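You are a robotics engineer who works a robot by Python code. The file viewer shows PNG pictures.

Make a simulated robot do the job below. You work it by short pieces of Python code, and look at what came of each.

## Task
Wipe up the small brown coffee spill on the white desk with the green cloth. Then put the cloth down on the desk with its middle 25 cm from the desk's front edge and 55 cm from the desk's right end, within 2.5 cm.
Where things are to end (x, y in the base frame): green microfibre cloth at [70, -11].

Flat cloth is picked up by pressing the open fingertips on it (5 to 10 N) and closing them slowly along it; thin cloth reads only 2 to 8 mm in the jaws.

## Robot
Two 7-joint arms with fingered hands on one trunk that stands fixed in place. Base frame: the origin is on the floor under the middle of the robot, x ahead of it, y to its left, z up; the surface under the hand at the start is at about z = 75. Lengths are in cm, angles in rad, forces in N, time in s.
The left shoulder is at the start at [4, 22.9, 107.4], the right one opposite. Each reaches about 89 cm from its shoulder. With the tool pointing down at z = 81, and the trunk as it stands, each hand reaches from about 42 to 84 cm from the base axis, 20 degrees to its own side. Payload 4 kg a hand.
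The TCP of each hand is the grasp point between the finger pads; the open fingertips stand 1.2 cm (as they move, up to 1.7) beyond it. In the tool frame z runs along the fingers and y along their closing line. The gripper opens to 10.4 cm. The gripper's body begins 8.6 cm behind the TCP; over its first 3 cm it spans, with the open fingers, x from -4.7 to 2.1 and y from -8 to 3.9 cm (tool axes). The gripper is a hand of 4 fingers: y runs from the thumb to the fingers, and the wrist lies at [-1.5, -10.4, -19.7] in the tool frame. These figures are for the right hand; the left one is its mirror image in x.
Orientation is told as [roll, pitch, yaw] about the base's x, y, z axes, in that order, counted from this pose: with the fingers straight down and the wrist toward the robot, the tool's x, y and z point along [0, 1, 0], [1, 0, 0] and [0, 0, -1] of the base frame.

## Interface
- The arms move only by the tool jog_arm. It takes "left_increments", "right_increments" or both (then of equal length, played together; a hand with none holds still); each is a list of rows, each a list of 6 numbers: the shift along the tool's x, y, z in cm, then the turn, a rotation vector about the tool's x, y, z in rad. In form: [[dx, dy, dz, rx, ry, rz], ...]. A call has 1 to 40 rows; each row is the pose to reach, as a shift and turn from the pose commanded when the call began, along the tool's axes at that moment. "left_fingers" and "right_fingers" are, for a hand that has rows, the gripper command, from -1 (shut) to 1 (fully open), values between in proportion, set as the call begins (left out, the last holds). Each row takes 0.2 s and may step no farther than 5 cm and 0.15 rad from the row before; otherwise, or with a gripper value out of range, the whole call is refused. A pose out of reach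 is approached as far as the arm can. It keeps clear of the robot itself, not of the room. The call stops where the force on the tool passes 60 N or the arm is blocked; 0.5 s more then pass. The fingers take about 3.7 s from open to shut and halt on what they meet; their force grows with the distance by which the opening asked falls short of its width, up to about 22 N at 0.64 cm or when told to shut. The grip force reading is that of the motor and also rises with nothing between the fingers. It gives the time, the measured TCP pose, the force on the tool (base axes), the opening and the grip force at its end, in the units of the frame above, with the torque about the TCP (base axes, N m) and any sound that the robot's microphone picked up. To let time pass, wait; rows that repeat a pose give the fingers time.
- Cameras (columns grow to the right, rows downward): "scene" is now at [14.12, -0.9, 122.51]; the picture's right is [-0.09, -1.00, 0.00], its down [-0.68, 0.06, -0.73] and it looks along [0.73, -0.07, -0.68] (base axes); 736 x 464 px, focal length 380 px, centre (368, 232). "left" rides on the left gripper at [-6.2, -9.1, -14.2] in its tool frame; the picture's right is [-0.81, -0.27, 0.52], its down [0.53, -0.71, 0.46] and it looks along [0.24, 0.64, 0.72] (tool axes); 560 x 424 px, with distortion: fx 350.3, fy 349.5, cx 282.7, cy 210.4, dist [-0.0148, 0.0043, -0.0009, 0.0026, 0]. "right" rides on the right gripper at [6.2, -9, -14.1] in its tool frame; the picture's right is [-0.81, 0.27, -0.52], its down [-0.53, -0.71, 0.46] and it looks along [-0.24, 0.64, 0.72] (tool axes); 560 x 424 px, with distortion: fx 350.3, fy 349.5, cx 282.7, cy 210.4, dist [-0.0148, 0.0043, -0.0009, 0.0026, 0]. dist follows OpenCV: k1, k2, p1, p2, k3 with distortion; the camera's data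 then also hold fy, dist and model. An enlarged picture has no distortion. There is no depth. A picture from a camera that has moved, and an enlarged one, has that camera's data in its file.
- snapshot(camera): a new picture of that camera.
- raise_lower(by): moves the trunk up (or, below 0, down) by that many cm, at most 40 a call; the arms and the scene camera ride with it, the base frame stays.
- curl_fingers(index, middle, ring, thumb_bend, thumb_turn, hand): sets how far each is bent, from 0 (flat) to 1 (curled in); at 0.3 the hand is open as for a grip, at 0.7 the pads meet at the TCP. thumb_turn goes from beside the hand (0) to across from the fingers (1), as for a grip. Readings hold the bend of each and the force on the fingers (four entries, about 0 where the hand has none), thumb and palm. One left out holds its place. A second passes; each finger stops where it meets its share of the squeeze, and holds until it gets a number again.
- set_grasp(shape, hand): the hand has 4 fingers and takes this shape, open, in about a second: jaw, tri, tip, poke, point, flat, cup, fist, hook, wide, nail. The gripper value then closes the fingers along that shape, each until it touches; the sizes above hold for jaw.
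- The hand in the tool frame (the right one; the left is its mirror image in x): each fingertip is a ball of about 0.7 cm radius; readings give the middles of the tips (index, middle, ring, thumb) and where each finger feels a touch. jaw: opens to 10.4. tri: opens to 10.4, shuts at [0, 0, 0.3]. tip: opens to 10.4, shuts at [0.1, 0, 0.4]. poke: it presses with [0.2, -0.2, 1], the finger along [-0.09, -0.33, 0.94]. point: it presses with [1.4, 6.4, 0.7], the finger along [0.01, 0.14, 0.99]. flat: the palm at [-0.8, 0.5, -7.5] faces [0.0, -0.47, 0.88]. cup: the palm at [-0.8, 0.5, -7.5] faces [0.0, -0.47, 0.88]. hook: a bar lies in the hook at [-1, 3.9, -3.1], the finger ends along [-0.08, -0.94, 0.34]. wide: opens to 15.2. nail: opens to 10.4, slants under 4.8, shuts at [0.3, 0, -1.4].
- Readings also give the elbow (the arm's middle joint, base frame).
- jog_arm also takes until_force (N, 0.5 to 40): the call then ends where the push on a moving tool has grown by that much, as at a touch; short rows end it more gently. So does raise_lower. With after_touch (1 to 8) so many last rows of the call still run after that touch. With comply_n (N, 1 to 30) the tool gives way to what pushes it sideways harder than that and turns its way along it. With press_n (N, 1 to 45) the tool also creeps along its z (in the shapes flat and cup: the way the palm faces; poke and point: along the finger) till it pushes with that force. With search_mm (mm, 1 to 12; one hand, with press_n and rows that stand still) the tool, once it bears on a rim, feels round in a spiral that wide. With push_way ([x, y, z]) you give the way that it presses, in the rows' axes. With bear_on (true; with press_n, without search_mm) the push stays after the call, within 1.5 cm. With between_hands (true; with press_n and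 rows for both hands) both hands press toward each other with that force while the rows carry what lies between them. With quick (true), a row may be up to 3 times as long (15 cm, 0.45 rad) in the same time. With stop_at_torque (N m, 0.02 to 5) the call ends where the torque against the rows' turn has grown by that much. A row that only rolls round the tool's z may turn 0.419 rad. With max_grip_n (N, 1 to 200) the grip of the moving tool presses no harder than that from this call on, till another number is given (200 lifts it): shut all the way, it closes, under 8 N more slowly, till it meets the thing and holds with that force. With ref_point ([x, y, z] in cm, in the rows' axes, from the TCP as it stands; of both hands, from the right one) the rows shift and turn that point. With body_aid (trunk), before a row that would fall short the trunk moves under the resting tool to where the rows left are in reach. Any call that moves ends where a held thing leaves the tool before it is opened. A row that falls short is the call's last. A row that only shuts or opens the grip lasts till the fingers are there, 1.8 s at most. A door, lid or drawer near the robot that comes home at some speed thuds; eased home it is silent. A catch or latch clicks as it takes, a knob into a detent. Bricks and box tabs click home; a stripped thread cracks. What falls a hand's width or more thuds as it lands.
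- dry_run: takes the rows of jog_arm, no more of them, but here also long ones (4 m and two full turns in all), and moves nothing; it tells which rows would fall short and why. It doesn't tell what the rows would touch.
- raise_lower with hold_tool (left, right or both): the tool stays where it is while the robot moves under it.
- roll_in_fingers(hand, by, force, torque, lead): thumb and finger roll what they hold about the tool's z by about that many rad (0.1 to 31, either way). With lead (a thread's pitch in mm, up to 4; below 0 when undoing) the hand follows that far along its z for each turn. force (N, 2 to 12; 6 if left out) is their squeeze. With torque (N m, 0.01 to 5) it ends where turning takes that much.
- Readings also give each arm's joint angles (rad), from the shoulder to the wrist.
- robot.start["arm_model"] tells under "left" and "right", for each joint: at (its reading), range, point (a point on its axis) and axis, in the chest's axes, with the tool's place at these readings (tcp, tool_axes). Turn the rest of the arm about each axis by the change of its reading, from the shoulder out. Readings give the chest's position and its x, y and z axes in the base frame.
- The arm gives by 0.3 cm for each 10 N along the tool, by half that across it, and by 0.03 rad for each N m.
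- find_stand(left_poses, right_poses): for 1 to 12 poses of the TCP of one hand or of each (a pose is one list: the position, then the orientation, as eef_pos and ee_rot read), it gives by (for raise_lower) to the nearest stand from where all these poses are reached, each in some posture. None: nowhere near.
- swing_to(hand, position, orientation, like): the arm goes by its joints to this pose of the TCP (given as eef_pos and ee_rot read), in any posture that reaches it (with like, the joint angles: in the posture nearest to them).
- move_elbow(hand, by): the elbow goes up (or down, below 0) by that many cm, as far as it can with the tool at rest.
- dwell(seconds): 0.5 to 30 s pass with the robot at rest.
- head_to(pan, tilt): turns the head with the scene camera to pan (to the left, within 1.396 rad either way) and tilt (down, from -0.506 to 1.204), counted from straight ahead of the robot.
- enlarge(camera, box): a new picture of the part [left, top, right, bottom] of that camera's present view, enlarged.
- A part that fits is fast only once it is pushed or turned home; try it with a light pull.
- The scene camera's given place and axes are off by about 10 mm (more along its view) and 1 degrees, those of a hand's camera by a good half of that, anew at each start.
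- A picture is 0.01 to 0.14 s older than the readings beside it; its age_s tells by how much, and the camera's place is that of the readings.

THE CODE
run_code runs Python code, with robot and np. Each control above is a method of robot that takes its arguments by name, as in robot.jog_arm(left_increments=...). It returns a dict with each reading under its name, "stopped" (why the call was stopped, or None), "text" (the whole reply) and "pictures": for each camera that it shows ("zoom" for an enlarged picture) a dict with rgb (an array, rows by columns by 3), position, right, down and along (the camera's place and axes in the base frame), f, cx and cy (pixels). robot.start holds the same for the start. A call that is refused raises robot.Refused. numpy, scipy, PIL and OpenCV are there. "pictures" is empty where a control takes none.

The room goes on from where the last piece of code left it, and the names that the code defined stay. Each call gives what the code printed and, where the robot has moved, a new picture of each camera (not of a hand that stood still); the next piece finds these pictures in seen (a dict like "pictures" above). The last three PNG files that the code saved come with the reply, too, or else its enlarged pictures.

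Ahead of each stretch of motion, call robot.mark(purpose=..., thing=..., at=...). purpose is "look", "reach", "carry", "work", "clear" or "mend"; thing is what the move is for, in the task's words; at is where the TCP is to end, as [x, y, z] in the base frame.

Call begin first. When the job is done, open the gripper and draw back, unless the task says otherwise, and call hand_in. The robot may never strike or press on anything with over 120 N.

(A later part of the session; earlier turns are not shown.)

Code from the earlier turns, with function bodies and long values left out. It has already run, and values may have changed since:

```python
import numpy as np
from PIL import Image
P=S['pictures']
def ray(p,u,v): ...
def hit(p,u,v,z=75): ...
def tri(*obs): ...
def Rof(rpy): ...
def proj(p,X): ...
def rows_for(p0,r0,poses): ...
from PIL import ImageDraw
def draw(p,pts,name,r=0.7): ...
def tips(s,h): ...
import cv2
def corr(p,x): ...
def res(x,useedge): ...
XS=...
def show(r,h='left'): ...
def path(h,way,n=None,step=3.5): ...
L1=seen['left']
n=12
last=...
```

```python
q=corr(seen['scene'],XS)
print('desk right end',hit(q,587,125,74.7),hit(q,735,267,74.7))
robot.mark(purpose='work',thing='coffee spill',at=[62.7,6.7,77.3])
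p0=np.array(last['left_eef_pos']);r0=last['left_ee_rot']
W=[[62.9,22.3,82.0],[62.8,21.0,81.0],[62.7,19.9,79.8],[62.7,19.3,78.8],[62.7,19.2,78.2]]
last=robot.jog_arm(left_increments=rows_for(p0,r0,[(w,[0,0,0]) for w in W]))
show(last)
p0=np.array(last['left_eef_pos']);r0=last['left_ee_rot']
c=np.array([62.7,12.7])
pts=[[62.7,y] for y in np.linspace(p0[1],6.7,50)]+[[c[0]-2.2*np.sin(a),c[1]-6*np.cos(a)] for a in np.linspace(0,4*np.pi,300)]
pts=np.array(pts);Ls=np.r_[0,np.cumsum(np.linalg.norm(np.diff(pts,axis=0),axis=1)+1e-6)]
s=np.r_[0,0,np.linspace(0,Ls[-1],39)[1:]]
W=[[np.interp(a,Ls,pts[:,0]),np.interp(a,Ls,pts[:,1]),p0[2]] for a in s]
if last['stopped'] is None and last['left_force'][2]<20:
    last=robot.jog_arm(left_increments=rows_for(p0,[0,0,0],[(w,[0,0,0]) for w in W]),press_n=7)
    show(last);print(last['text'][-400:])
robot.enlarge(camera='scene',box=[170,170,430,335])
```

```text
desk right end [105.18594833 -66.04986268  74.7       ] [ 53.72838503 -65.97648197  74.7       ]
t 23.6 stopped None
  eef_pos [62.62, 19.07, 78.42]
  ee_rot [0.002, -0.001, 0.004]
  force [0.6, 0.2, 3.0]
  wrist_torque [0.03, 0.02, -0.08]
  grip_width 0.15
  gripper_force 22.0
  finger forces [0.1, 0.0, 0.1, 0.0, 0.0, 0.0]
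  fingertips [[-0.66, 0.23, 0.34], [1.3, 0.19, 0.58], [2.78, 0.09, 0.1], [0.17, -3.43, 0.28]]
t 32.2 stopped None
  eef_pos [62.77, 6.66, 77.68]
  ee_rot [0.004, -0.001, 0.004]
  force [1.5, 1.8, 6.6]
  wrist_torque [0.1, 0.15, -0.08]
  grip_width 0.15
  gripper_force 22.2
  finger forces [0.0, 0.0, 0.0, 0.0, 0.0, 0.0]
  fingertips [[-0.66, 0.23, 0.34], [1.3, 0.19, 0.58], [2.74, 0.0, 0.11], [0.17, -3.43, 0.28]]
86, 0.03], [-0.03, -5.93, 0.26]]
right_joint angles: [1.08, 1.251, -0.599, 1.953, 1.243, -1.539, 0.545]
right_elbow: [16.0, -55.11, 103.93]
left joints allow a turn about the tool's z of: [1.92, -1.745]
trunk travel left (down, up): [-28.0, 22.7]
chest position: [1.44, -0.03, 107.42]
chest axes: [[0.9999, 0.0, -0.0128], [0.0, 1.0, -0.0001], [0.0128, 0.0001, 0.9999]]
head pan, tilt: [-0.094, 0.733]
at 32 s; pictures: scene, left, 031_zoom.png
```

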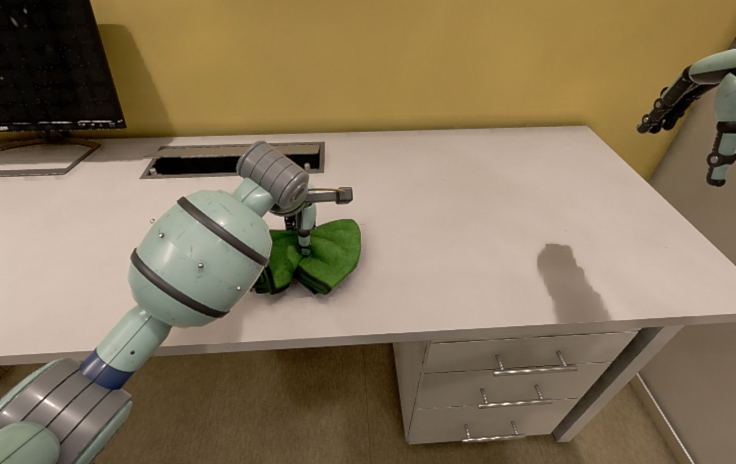

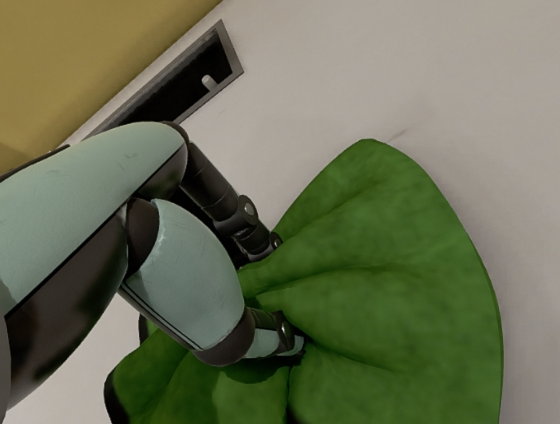

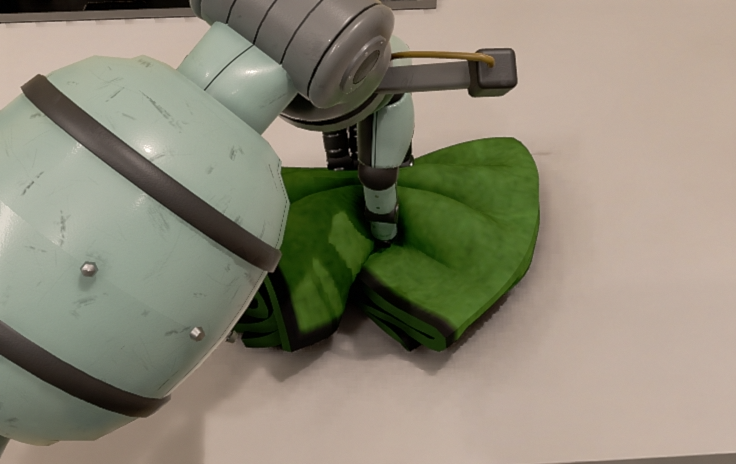

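```python
robot.mark(purpose='carry',thing='green cloth',at=[67,2.5,88.5])
last=robot.jog_arm(left_increments=path('left',[([62.8,6.6,86],[0,0,0]),([67,2.5,88.5],[0,0,-0.1])]))
show(last)
zz=robot.enlarge(camera='scene',box=[190,195,390,325])
```

```text
t 34.0 stopped None
  eef_pos [67.04, 2.7, 88.21]
  ee_rot [-0.003, 0.005, -0.101]
  force [-1.0, -0.2, -0.5]
  wrist_torque [-0.03, -0.04, 0.03]
  grip_width 0.11
  gripper_force 21.9
  finger forces [0.0, 0.1, 0.0, 0.0, 0.0, 0.0]
  fingertips [[-0.66, 0.23, 0.34], [1.3, 0.19, 0.58], [2.74, 0.0, 0.11], [-0.18, -3.44, 0.38]]
at 34 s; pictures: scene, left, 034_zoom.png
```

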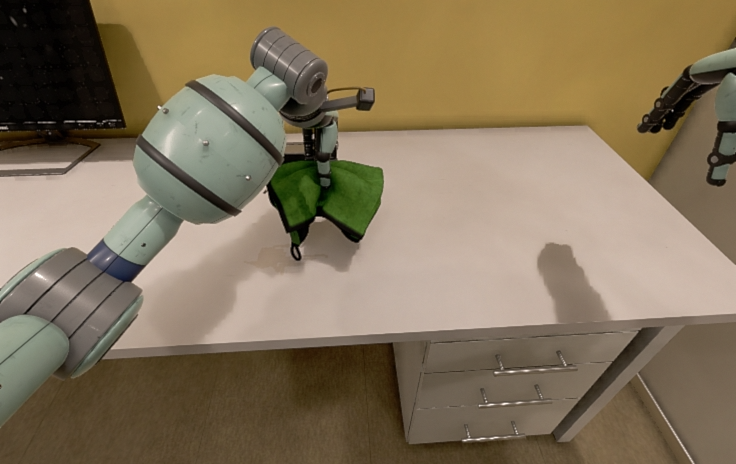

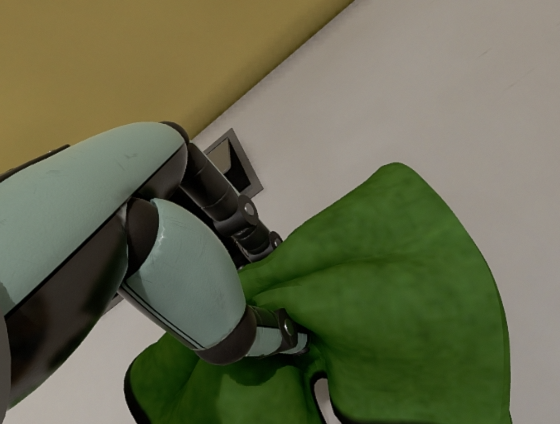

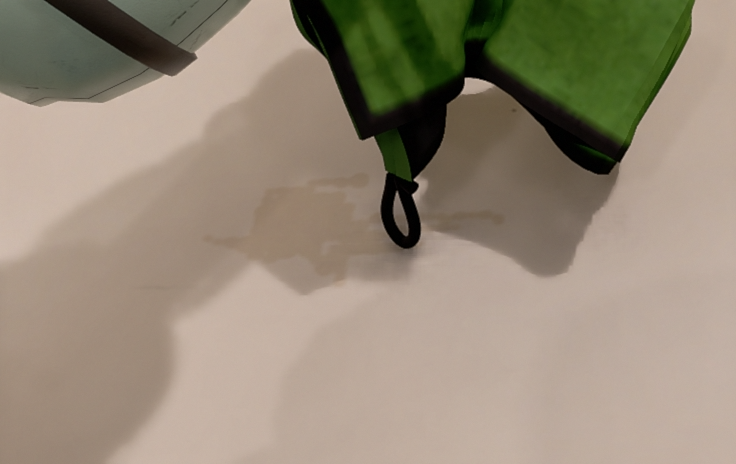

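```python
def topview(p,x0=48,x1=76,y0=-8,y1=30,s=22,z=74.7,cor=True):
    q=corr(p,XS) if cor else p
    xs=np.linspace(x1,x0,int((x1-x0)*s));ys=np.linspace(y1,y0,int((y1-y0)*s))
    Y,X=np.meshgrid(ys,xs);D=np.stack([X,Y,np.full_like(X,z)],-1)-q['position']
    zz=D@q['along'];u=q['cx']+q['f']*(D@q['right'])/zz;v=q['cy']+q['f']*(D@q['down'])/zz
    return cv2.remap(np.asarray(p['rgb'],np.float32),(u-.5).astype(np.float32),(v-.5).astype(np.float32),cv2.INTER_LINEAR),(x0,x1,y0,y1,s)
def grid(a,ext,name,st=5):
    x0,x1,y0,y1,s=ext
    im=Image.fromarray(a.clip(0,255).astype(np.uint8)).convert('RGB');d=ImageDraw.Draw(im)
    for x in range(int(np.ceil(x0/st))*st,int(x1)+1,st):
        d.text((2,(x1-x)*s),str(x),fill=(0,0,255))
        for y in range(int(np.ceil(y0/st))*st,int(y1)+1,st):
            u,v=(y1-y)*s,(x1-x)*s;d.line([u-4,v,u+4,v],fill=(255,0,0));d.line([u,v-4,u,v+4],fill=(255,0,0));d.text((u,2),str(y),fill=(0,0,255))
    im.save(name)
def stainmap(box,name,n=4,**kw):
    ps=[robot.enlarge(camera='scene',box=box)['pictures']['zoom'] for i in range(n)]
    p=dict(ps[0]);p['rgb']=np.mean([a['rgb'].astype(float) for a in ps],0)
    t,ext=topview(p,**kw);tb=cv2.GaussianBlur(t,(0,0),2)+1
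    c=np.log(tb[...,0]/tb[...,2]);m=np.median(c[tb[...,0]>60])
    grid((c-m)*1500+100,ext,name+'_c.png');grid((t-100)*2.2,ext,name+'.png')
    return t,c,ext
M1=stainmap([180,195,390,325],'m1')
```

```text
at 38 s; pictures: m1_c.png, m1.png
```

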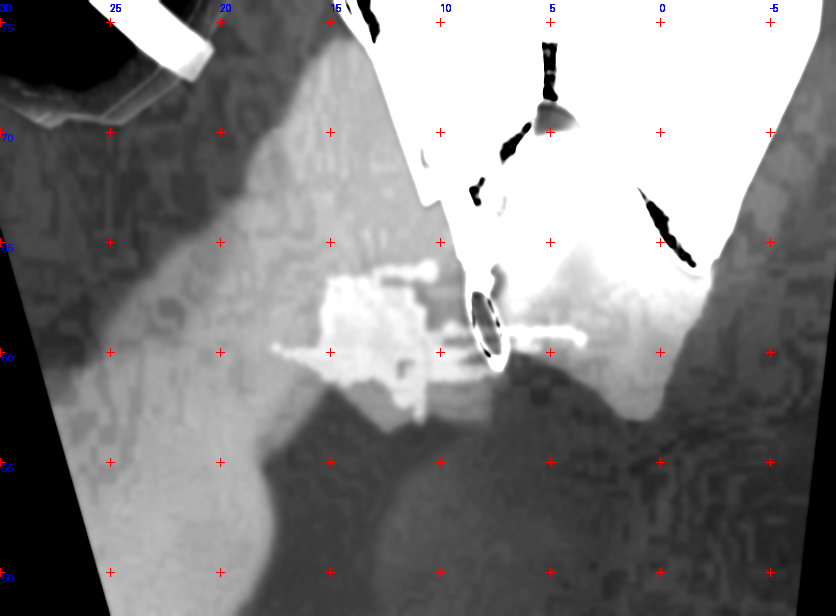

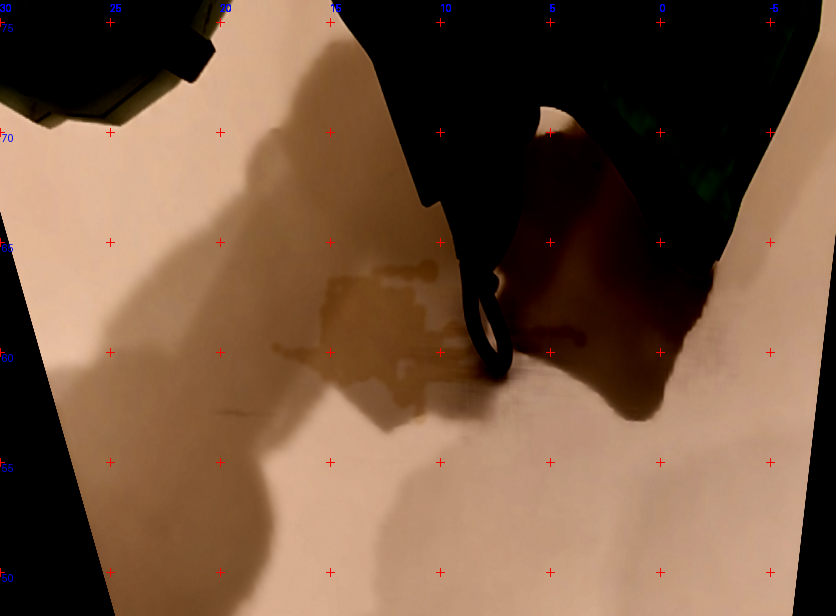

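```python
def resample(pts,step):
    pts=np.array(pts,float);Ls=np.r_[0,np.cumsum(np.linalg.norm(np.diff(pts,axis=0),axis=1)+1e-6)]
    s=np.linspace(0,Ls[-1],int(np.ceil(Ls[-1]/step))+1)[1:]
    return np.array([np.interp(s,Ls,pts[:,j]) for j in range(pts.shape[1])]).T
def wipe(W,force,yaw=0):
    global last
    for ch in np.array_split(W,int(np.ceil(len(W)/40))):
        p0=np.array(last['left_eef_pos'])
        last=robot.jog_arm(left_increments=rows_for(p0,[0,0,yaw],[([w[0],w[1],p0[2]],[0,0,yaw]) for w in ch]),press_n=force)
        show(last)
        if last['stopped']: return False
    return True
robot.mark(purpose='work',thing='coffee spill',at=[66.5,2,77.5])
last=robot.jog_arm(left_increments=path('left',[([59.5,1.5,86],[0,0,0]),([58.7,1.5,78.2],[0,0,0])]))
show(last)
pts=[last['left_eef_pos'][:2]]
for i,x in enumerate(np.linspace(58.7,66.5,6)):
    pts+=[[x,1.5],[x,20]] if i%2==0 else [[x,20],[x,1.5]]
W=resample(pts,1.9);W=np.vstack([[pts[0]],W]);print(len(W))
if last['stopped'] is None and wipe(W,10):
    robot.mark(purpose='carry',thing='green cloth',at=[68.5,-2.5,89.5])
    last=robot.jog_arm(left_increments=path('left',[([66.5,1.5,87],[0,0,-0.03]),([68.5,-2.5,89.5],[0,0,-0.15])]))
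    show(last)
    M2=stainmap([180,195,390,325],'m2')
```

```text
t 40.0 stopped None
  eef_pos [58.77, 1.36, 78.32]
  ee_rot [0.0, -0.004, 0.003]
  force [0.0, -0.3, 8.1]
  wrist_torque [0.05, 0.14, -0.06]
  grip_width 0.1
  gripper_force 21.9
  finger forces [0.0, 0.0, 0.1, 0.0, 0.1, 0.1]
  fingertips [[-0.66, 0.23, 0.34], [1.3, 0.19, 0.58], [2.74, 0.0, 0.11], [0.05, -3.39, 0.43]]
64
t 46.9 stopped None
  eef_pos [61.82, 19.64, 78.2]
  ee_rot [-0.005, -0.005, -0.002]
  force [-0.5, -2.5, 9.9]
  wrist_torque [-0.04, 0.25, -0.01]
  grip_width 0.09
  gripper_force 22.2
  finger forces [0.0, 0.0, 0.1, 0.0, 0.0, 0.1]
  fingertips [[-0.66, 0.23, 0.34], [1.3, 0.19, 0.58], [2.74, 0.0, 0.11], [0.05, -3.39, 0.43]]
t 53.7 stopped None
  eef_pos [66.64, 1.77, 78.18]
  ee_rot [0.001, -0.003, 0.0]
  force [-0.4, 3.1, 8.9]
  wrist_torque [0.1, 0.18, -0.11]
  grip_width 0.12
  gripper_force 22.5
  finger forces [0.0, 0.0, 0.0, 0.1, 0.1, 0.0]
  fingertips [[-0.66, 0.23, 0.34], [1.3, 0.19, 0.58], [2.74, 0.0, 0.11], [0.05, -3.39, 0.43]]
t 55.4 stopped None
  eef_pos [68.3, -2.41, 88.81]
  ee_rot [-0.005, -0.006, -0.144]
  force [-0.6, 0.0, -0.2]
  wrist_torque [-0.01, -0.03, -0.04]
  grip_width 0.1
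  gripper_force 22.3
  finger forces [0.0, 0.0, 0.1, 0.0, 0.1, 0.1]
  fingertips [[-0.72, 0.27, 0.36], [1.3, 0.19, 0.58], [2.74, 0.0, 0.11], [-0.11, -3.24, 0.42]]
at 56 s; pictures: scene, left, m2_c.png, m2.png
```

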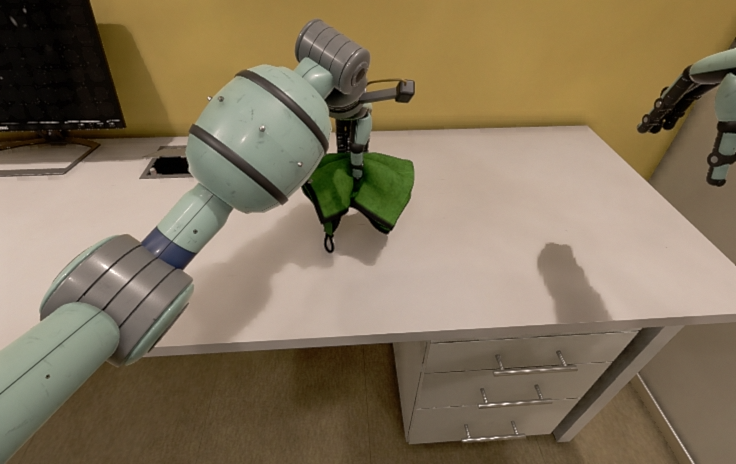

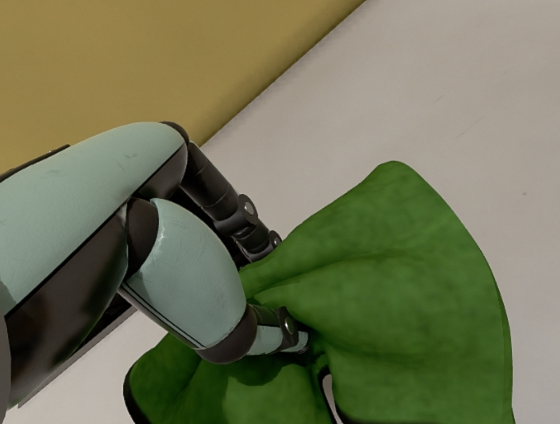

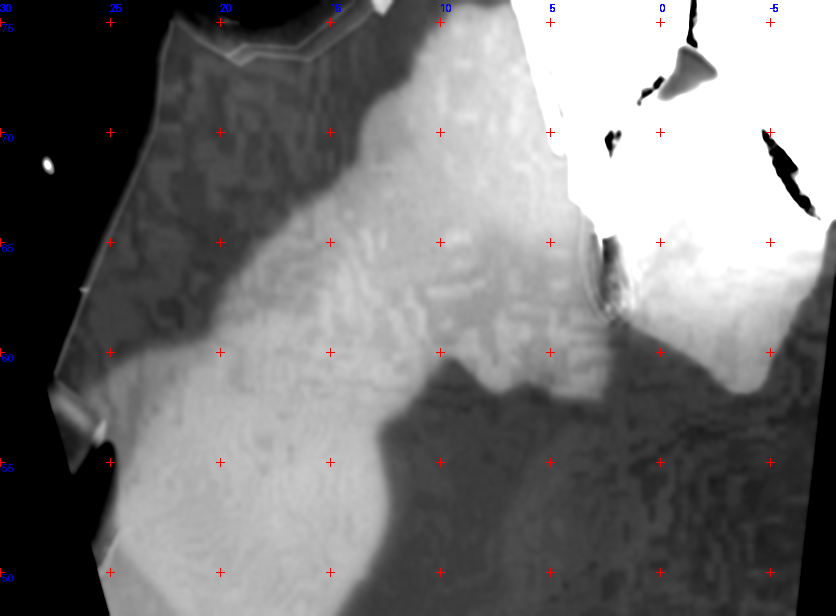

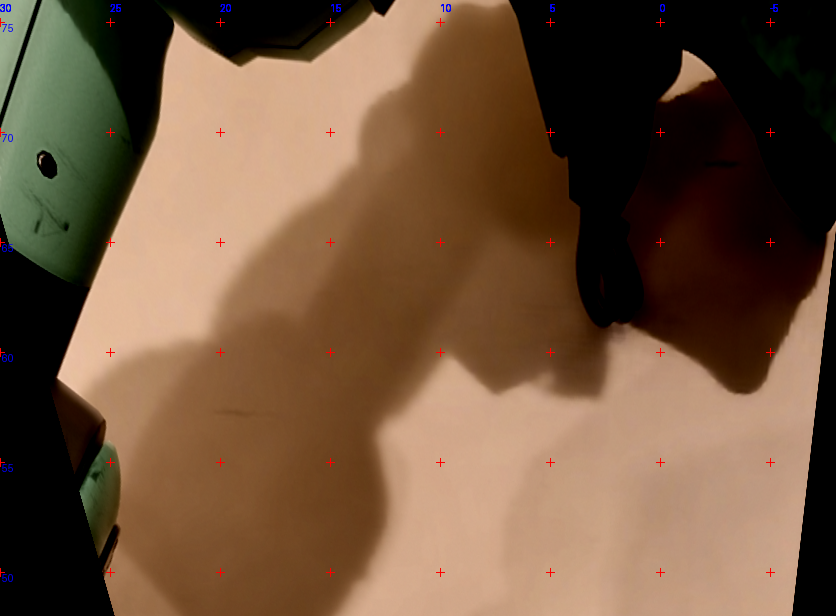

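```python
ps=[robot.enlarge(camera='scene',box=[215,220,345,302])['pictures']['zoom'] for i in range(6)]
a=np.mean([p['rgb'].astype(float) for p in ps],0)
Image.fromarray(((a-70)*1.9).clip(0,255).astype(np.uint8)).save('z1.png')
b=cv2.GaussianBlur(a,(0,0),2.5)+1
lg=np.log(b);c=lg[...,0]-lg[...,2];l=lg[...,0];m=(b[...,0]>110)
k=np.polyfit(l[m],c[m],2);Image.fromarray(((c-np.polyval(k,l))*2500+110).clip(0,255).astype(np.uint8)).save('z2.png')
Image.fromarray(robot.enlarge(camera='scene',box=[170,170,450,346])['pictures']['zoom']['rgb']).save('z3.png')
```

```text
at 61 s; pictures: z1.png, z2.png, z3.png
```

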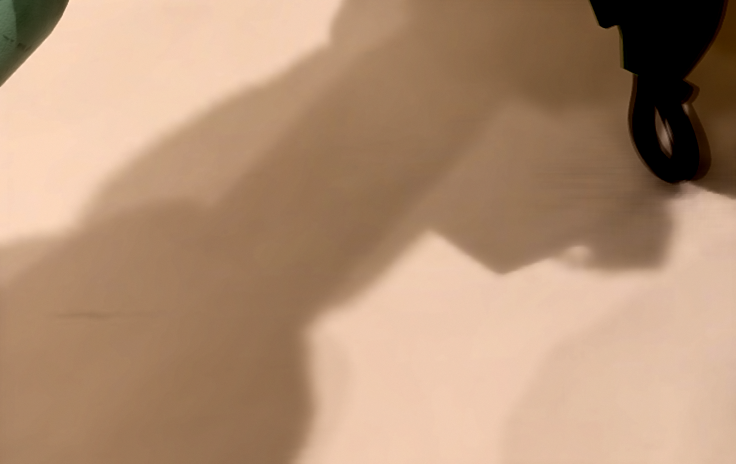

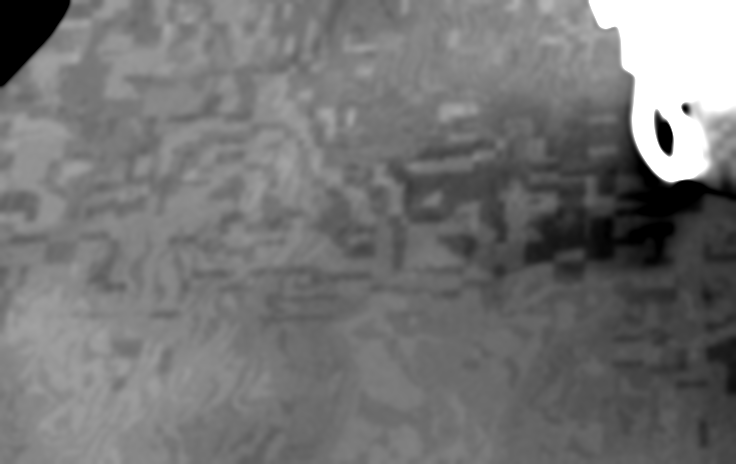

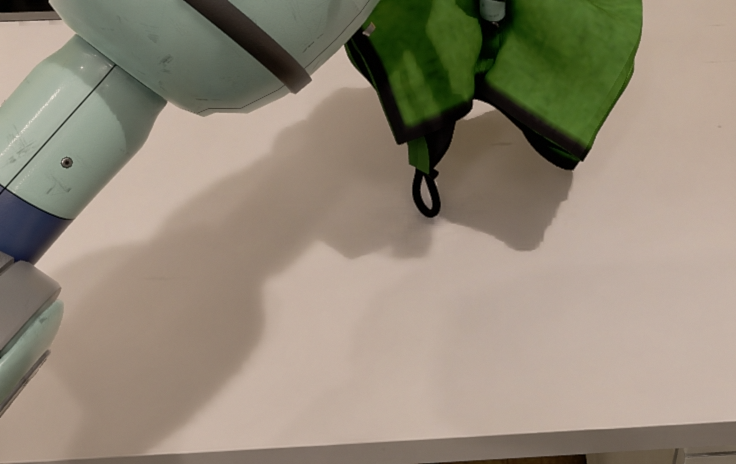

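```python
T=[70.9,-11.8,78.3];yaw=-0.3
rows=path('left',[([70.9,-11.8,89],[0,0,yaw]),([70.9,-11.8,86],[0,0,yaw]),(T,[0,0,yaw])],n=11)
d=robot.dry_run(left_increments=rows)['text'];print(d)
if 'every row' in d:
    robot.mark(purpose='carry',thing='green cloth',at=T)
    last=robot.jog_arm(left_increments=rows)
    show(last)
    p=robot.enlarge(camera='scene',box=[300,150,500,280])['pictures']['zoom']
    Image.fromarray(p['rgb']).save('p0.png')
    t,ext=topview(p,x0=54,x1=86,y0=-28,y1=6,s=18,z=76.5);grid(t,ext,'p1.png')
```

```text
every row is in reach
left fingertips at the last pose, as now bent (base frame): [[71.0, -12.7, 78.0], [71.5, -10.8, 77.9], [71.7, -9.4, 78.3], [67.7, -11.1, 78.0]]
t 67.1 stopped None
  eef_pos [70.93, -11.95, 78.92]
  ee_rot [-0.003, 0.008, -0.309]
  force [0.6, 0.0, 3.0]
  wrist_torque [0.01, 0.02, 0.08]
  grip_width 0.1
  gripper_force 22.5
  finger forces [0.0, 0.1, 0.0, 0.0, 0.1, 0.0]
  fingertips [[-0.72, 0.27, 0.36], [1.3, 0.19, 0.58], [2.77, -0.18, 0.07], [-0.36, -3.31, 0.39]]
at 67 s; pictures: scene, left, p0.png, p1.png
```

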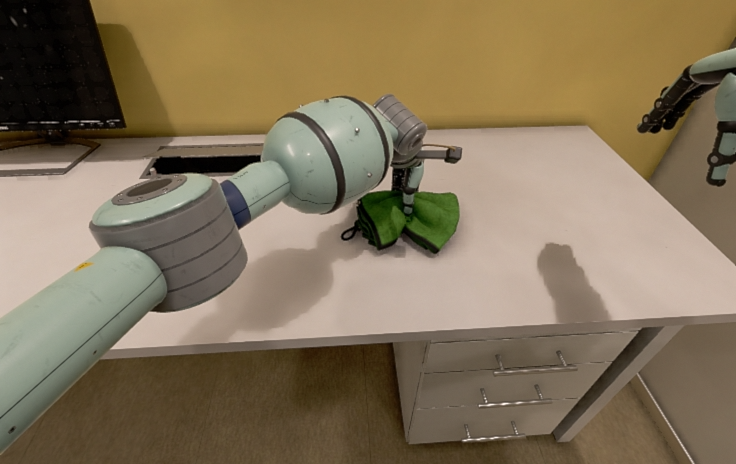

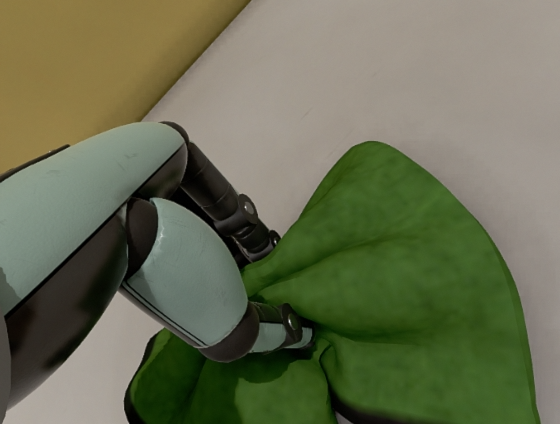

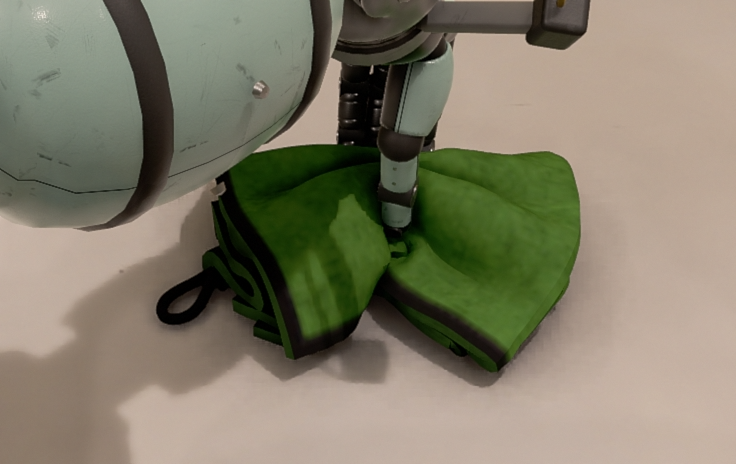

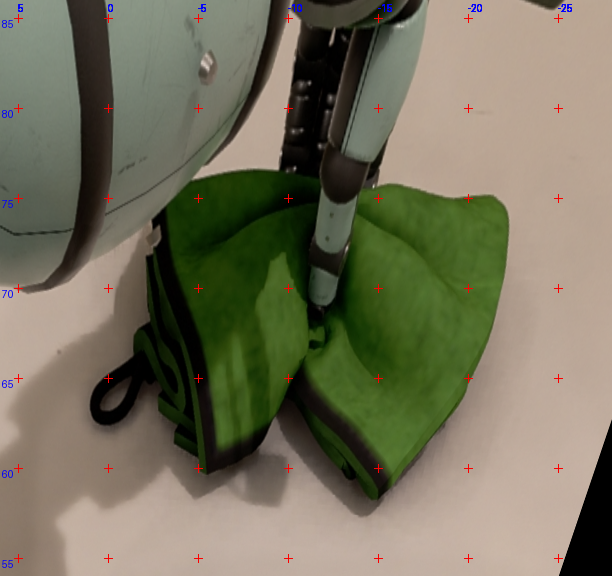

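```python
p0=np.array(last['left_eef_pos']);r0=last['left_ee_rot']
rows=rows_for(p0,r0,[(p0+np.array([0.7,0.15,0])*min(1,i/2),r0) for i in range(1,19)])
d=robot.dry_run(left_increments=rows_for(p0,r0,[(p0+np.array([0.7,0.15,-1.2]),r0)]))['text'];print(d)
if 'every row' in d:
    robot.mark(purpose='clear',thing='green cloth',at=[71.6,-11.8,77.5])
    last=robot.jog_arm(left_increments=rows,left_fingers=1,press_n=4)
    show(last)
    p=robot.enlarge(camera='scene',box=[300,150,500,280])['pictures']['zoom']
    Image.fromarray(p['rgb']).save('p0.png')
    t,ext=topview(p,x0=54,x1=86,y0=-28,y1=6,s=18,z=76.5);grid(t,ext,'p1.png')
```

```text
every row is in reach
left fingertips at the last pose, as now bent (base frame): [[71.7, -12.6, 76.8], [72.2, -10.6, 76.7], [72.3, -9.2, 77.2], [68.3, -11.2, 76.9]]
t 74.7 stopped None
  eef_pos [71.66, -11.78, 77.58]
  ee_rot [-0.001, 0.012, -0.311]
  force [0.5, 0.8, 0.5]
  wrist_torque [0.05, 0.07, -0.04]
  grip_width 9.4
  gripper_force 0.0
  finger forces [0.0, 0.0, 0.0, 0.1, 0.0, 0.0]
  fingertips [[-0.59, 5.92, 0.25], [1.08, 5.87, 0.36], [2.82, 5.99, 0.0], [-0.04, -5.76, 0.01]]
at 75 s; pictures: scene, left, p0.png, p1.png
```

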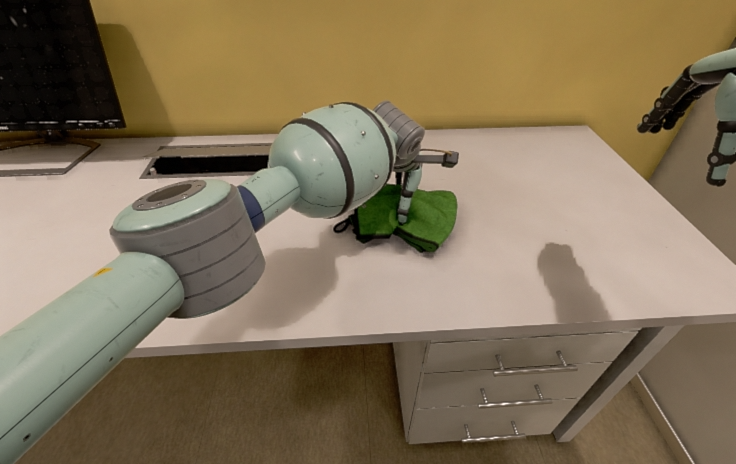

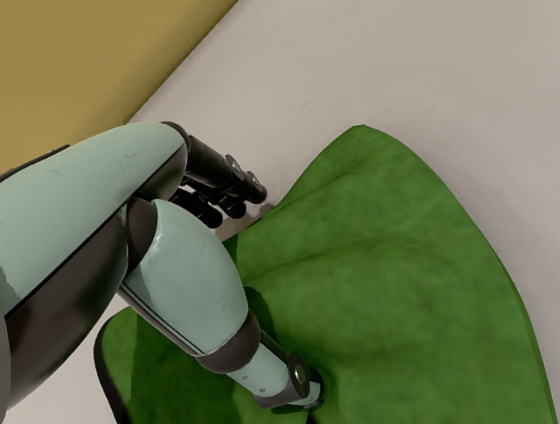

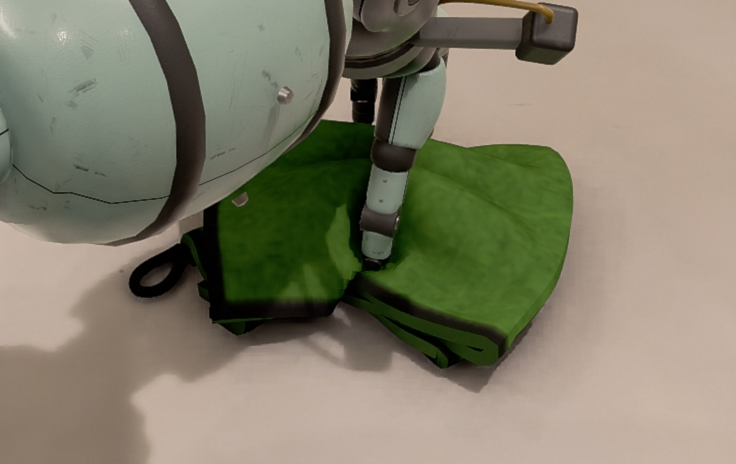

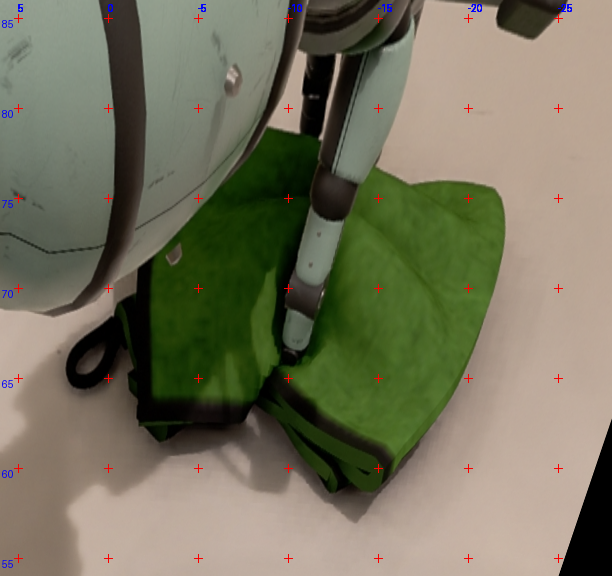

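```python
L=seen['left'];q=corr(p,XS)
print('back right',tri((L,362,125),(q,548,148)))
for n,uv in dict(br=(362,125),bm=(275,208),bm2=(225,240),bl=(125,308),bl2=(96,335)).items(): print(n,[hit(L,*uv,z).round(1) for z in (75.5,77,78.5)])
for n,uv in dict(fr=(497,364),fr2=(448,366),fm=(342,298),fl=(240,333),l=(183,238)).items(): print(n,[hit(q,*uv,z).round(1) for z in (75,76.5)])
print(tips(last,'left'),[proj(q,X).round() for X in tips(last,'left')])
```

```text
back right (array([ 76.22, -21.58,  75.91]), [np.float64(0.09), np.float64(0.09)])
br [array([ 76.6, -21.6,  75.5]), array([ 75.2, -21. ,  77. ]), array([ 73.8, -20.4,  78.5])]
bm [array([ 77.1, -14. ,  75.5]), array([ 75.7, -14.1,  77. ]), array([ 74.3, -14.2,  78.5])]
bm2 [array([ 78.5, -10.1,  75.5]), array([ 76.9, -10.5,  77. ]), array([ 75.4, -11. ,  78.5])]
bl [array([81.3, -0.8, 75.5]), array([79.5, -2.1, 77. ]), array([77.7, -3.4, 78.5])]
bl2 [array([81.7,  2.4, 75.5]), array([79.8,  0.8, 77. ]), array([77.9, -0.8, 78.5])]
fr [array([ 60.2, -15.5,  75. ]), array([ 58.7, -15. ,  76.5])]
fr2 [array([ 60.2, -13.1,  75. ]), array([ 58.7, -12.7,  76.5])]
fm [array([65.3, -8.5, 75. ]), array([63.8, -8.2, 76.5])]
fl [array([63.1, -3.1, 75. ]), array([61.6, -3. , 76.5])]
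l [array([70.6, -0.5, 75. ]), array([68.9, -0.5, 76.5])]
[array([ 77.11212811, -14.15247203,  77.25956979]), array([ 77.57425856, -12.54698123,  77.14850787]), array([ 78.2251552 , -10.92814475,  77.50530193]), array([ 66.16435607, -10.05555865,  77.63915906])] [array([418., 124.]), array([389., 122.]), array([360., 111.]), array([373., 248.])]
at 75 s; pictures: none, as the robot has not moved
```

```python
robot.mark(purpose='clear',thing='green cloth',at=[58,14,97])
rows=path('left',[([71.6,-11.8,90],[0,0,-0.31]),([71,-11,96],[0,0,-0.3]),([58,14,97],[0,0,-0.1])],step=4.2)
d=robot.dry_run(left_increments=rows)['text'];print(d)
if 'every row' in d:
    last=robot.jog_arm(left_increments=rows,left_fingers=1)
    show(last)
    p=robot.enlarge(camera='scene',box=[300,150,500,280])['pictures']['zoom']
    Image.fromarray(p['rgb']).save('p0.png')
    t,ext=topview(p,x0=54,x1=86,y0=-28,y1=6,s=18,z=76.5);grid(t,ext,'p1.png')
    for z in (75.5,76.5,77.5):
        t,ext=topview(p,x0=54,x1=86,y0=-28,y1=6,s=18,z=z)
        m=((t[...,2]<60)&(t.sum(2)>0)).astype(np.uint8);m=cv2.morphologyEx(cv2.morphologyEx(m,cv2.MORPH_CLOSE,np.ones((7,7))),cv2.MORPH_OPEN,np.ones((25,25)))
        v,u=np.nonzero(m);X=86-v/18;Y=6-u/18
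        print(z,X.mean(),Y.mean(),(X.min()+X.max())/2,(Y.min()+Y.max())/2)
    Image.fromarray(robot.enlarge(camera='scene',box=[150,185,390,336])['pictures']['zoom']['rgb']).save('p2.png')
```

```text
every row is in reach
left fingertips at the last pose, as now bent (base frame): [[63.4, 12.8, 96.5], [63.6, 14.5, 96.4], [63.9, 16.2, 96.8], [52.0, 14.5, 96.6]]
t 78.1 stopped None
  eef_pos [57.59, 13.81, 96.88]
  ee_rot [-0.004, -0.013, -0.093]
  force [0.4, 0.1, -0.2]
  wrist_torque [0.01, 0.01, 0.05]
  grip_width 9.92
  gripper_force 0.1
  finger forces [0.0, 0.0, 0.1, 0.1, 0.1, 0.0]
  fingertips [[-0.59, 5.92, 0.25], [1.08, 5.87, 0.36], [2.82, 5.99, 0.0], [0.02, -5.96, 0.2]]
75.5 70.56248338518616 -10.775058060558258 70.36111111111111 -11.11111111111111
76.5 69.40407298913335 -10.502556201450169 72.05555555555556 -7.972222222222221
77.5 68.29385315411098 -10.198200393209127 71.58333333333334 -7.722222222222221
at 78 s; pictures: scene, left, p0.png, p1.png, p2.png
```

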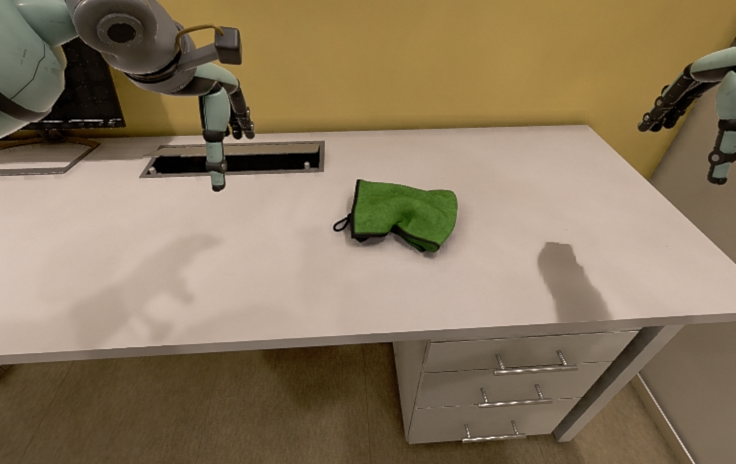

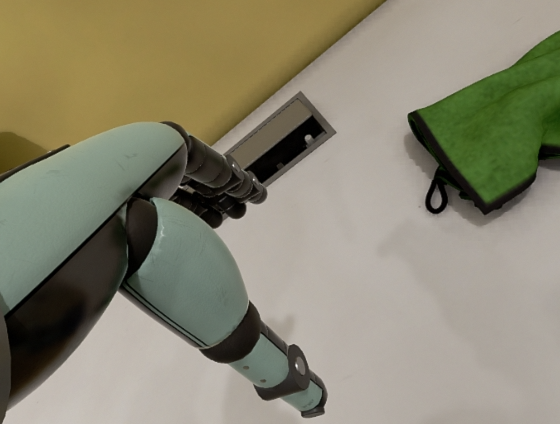

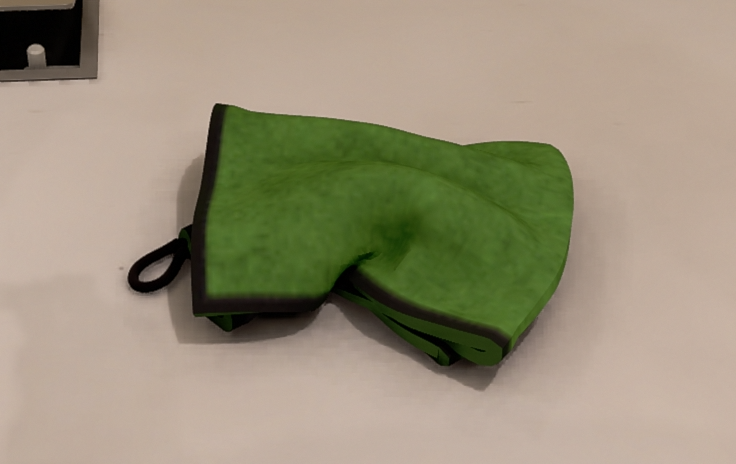

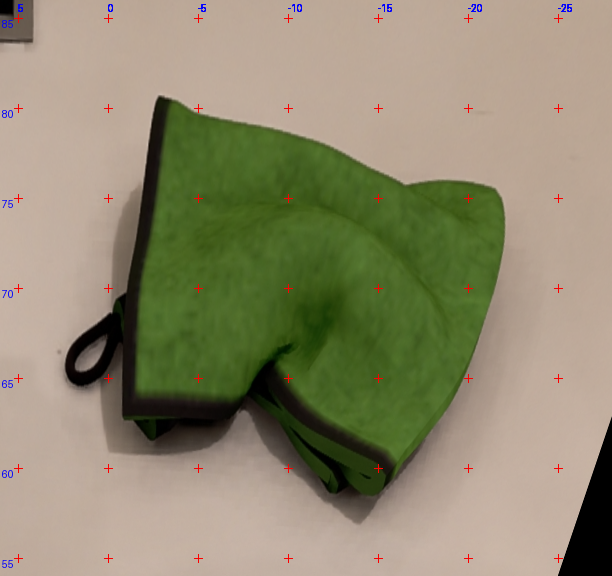

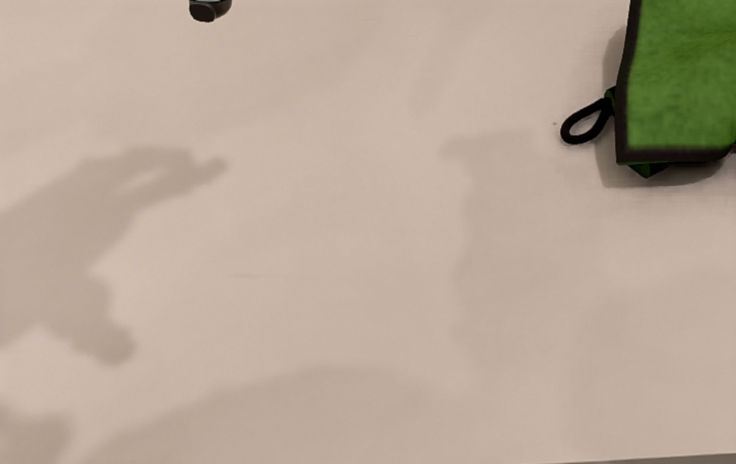

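Request:
hand_in()

```text
Handed in.
```

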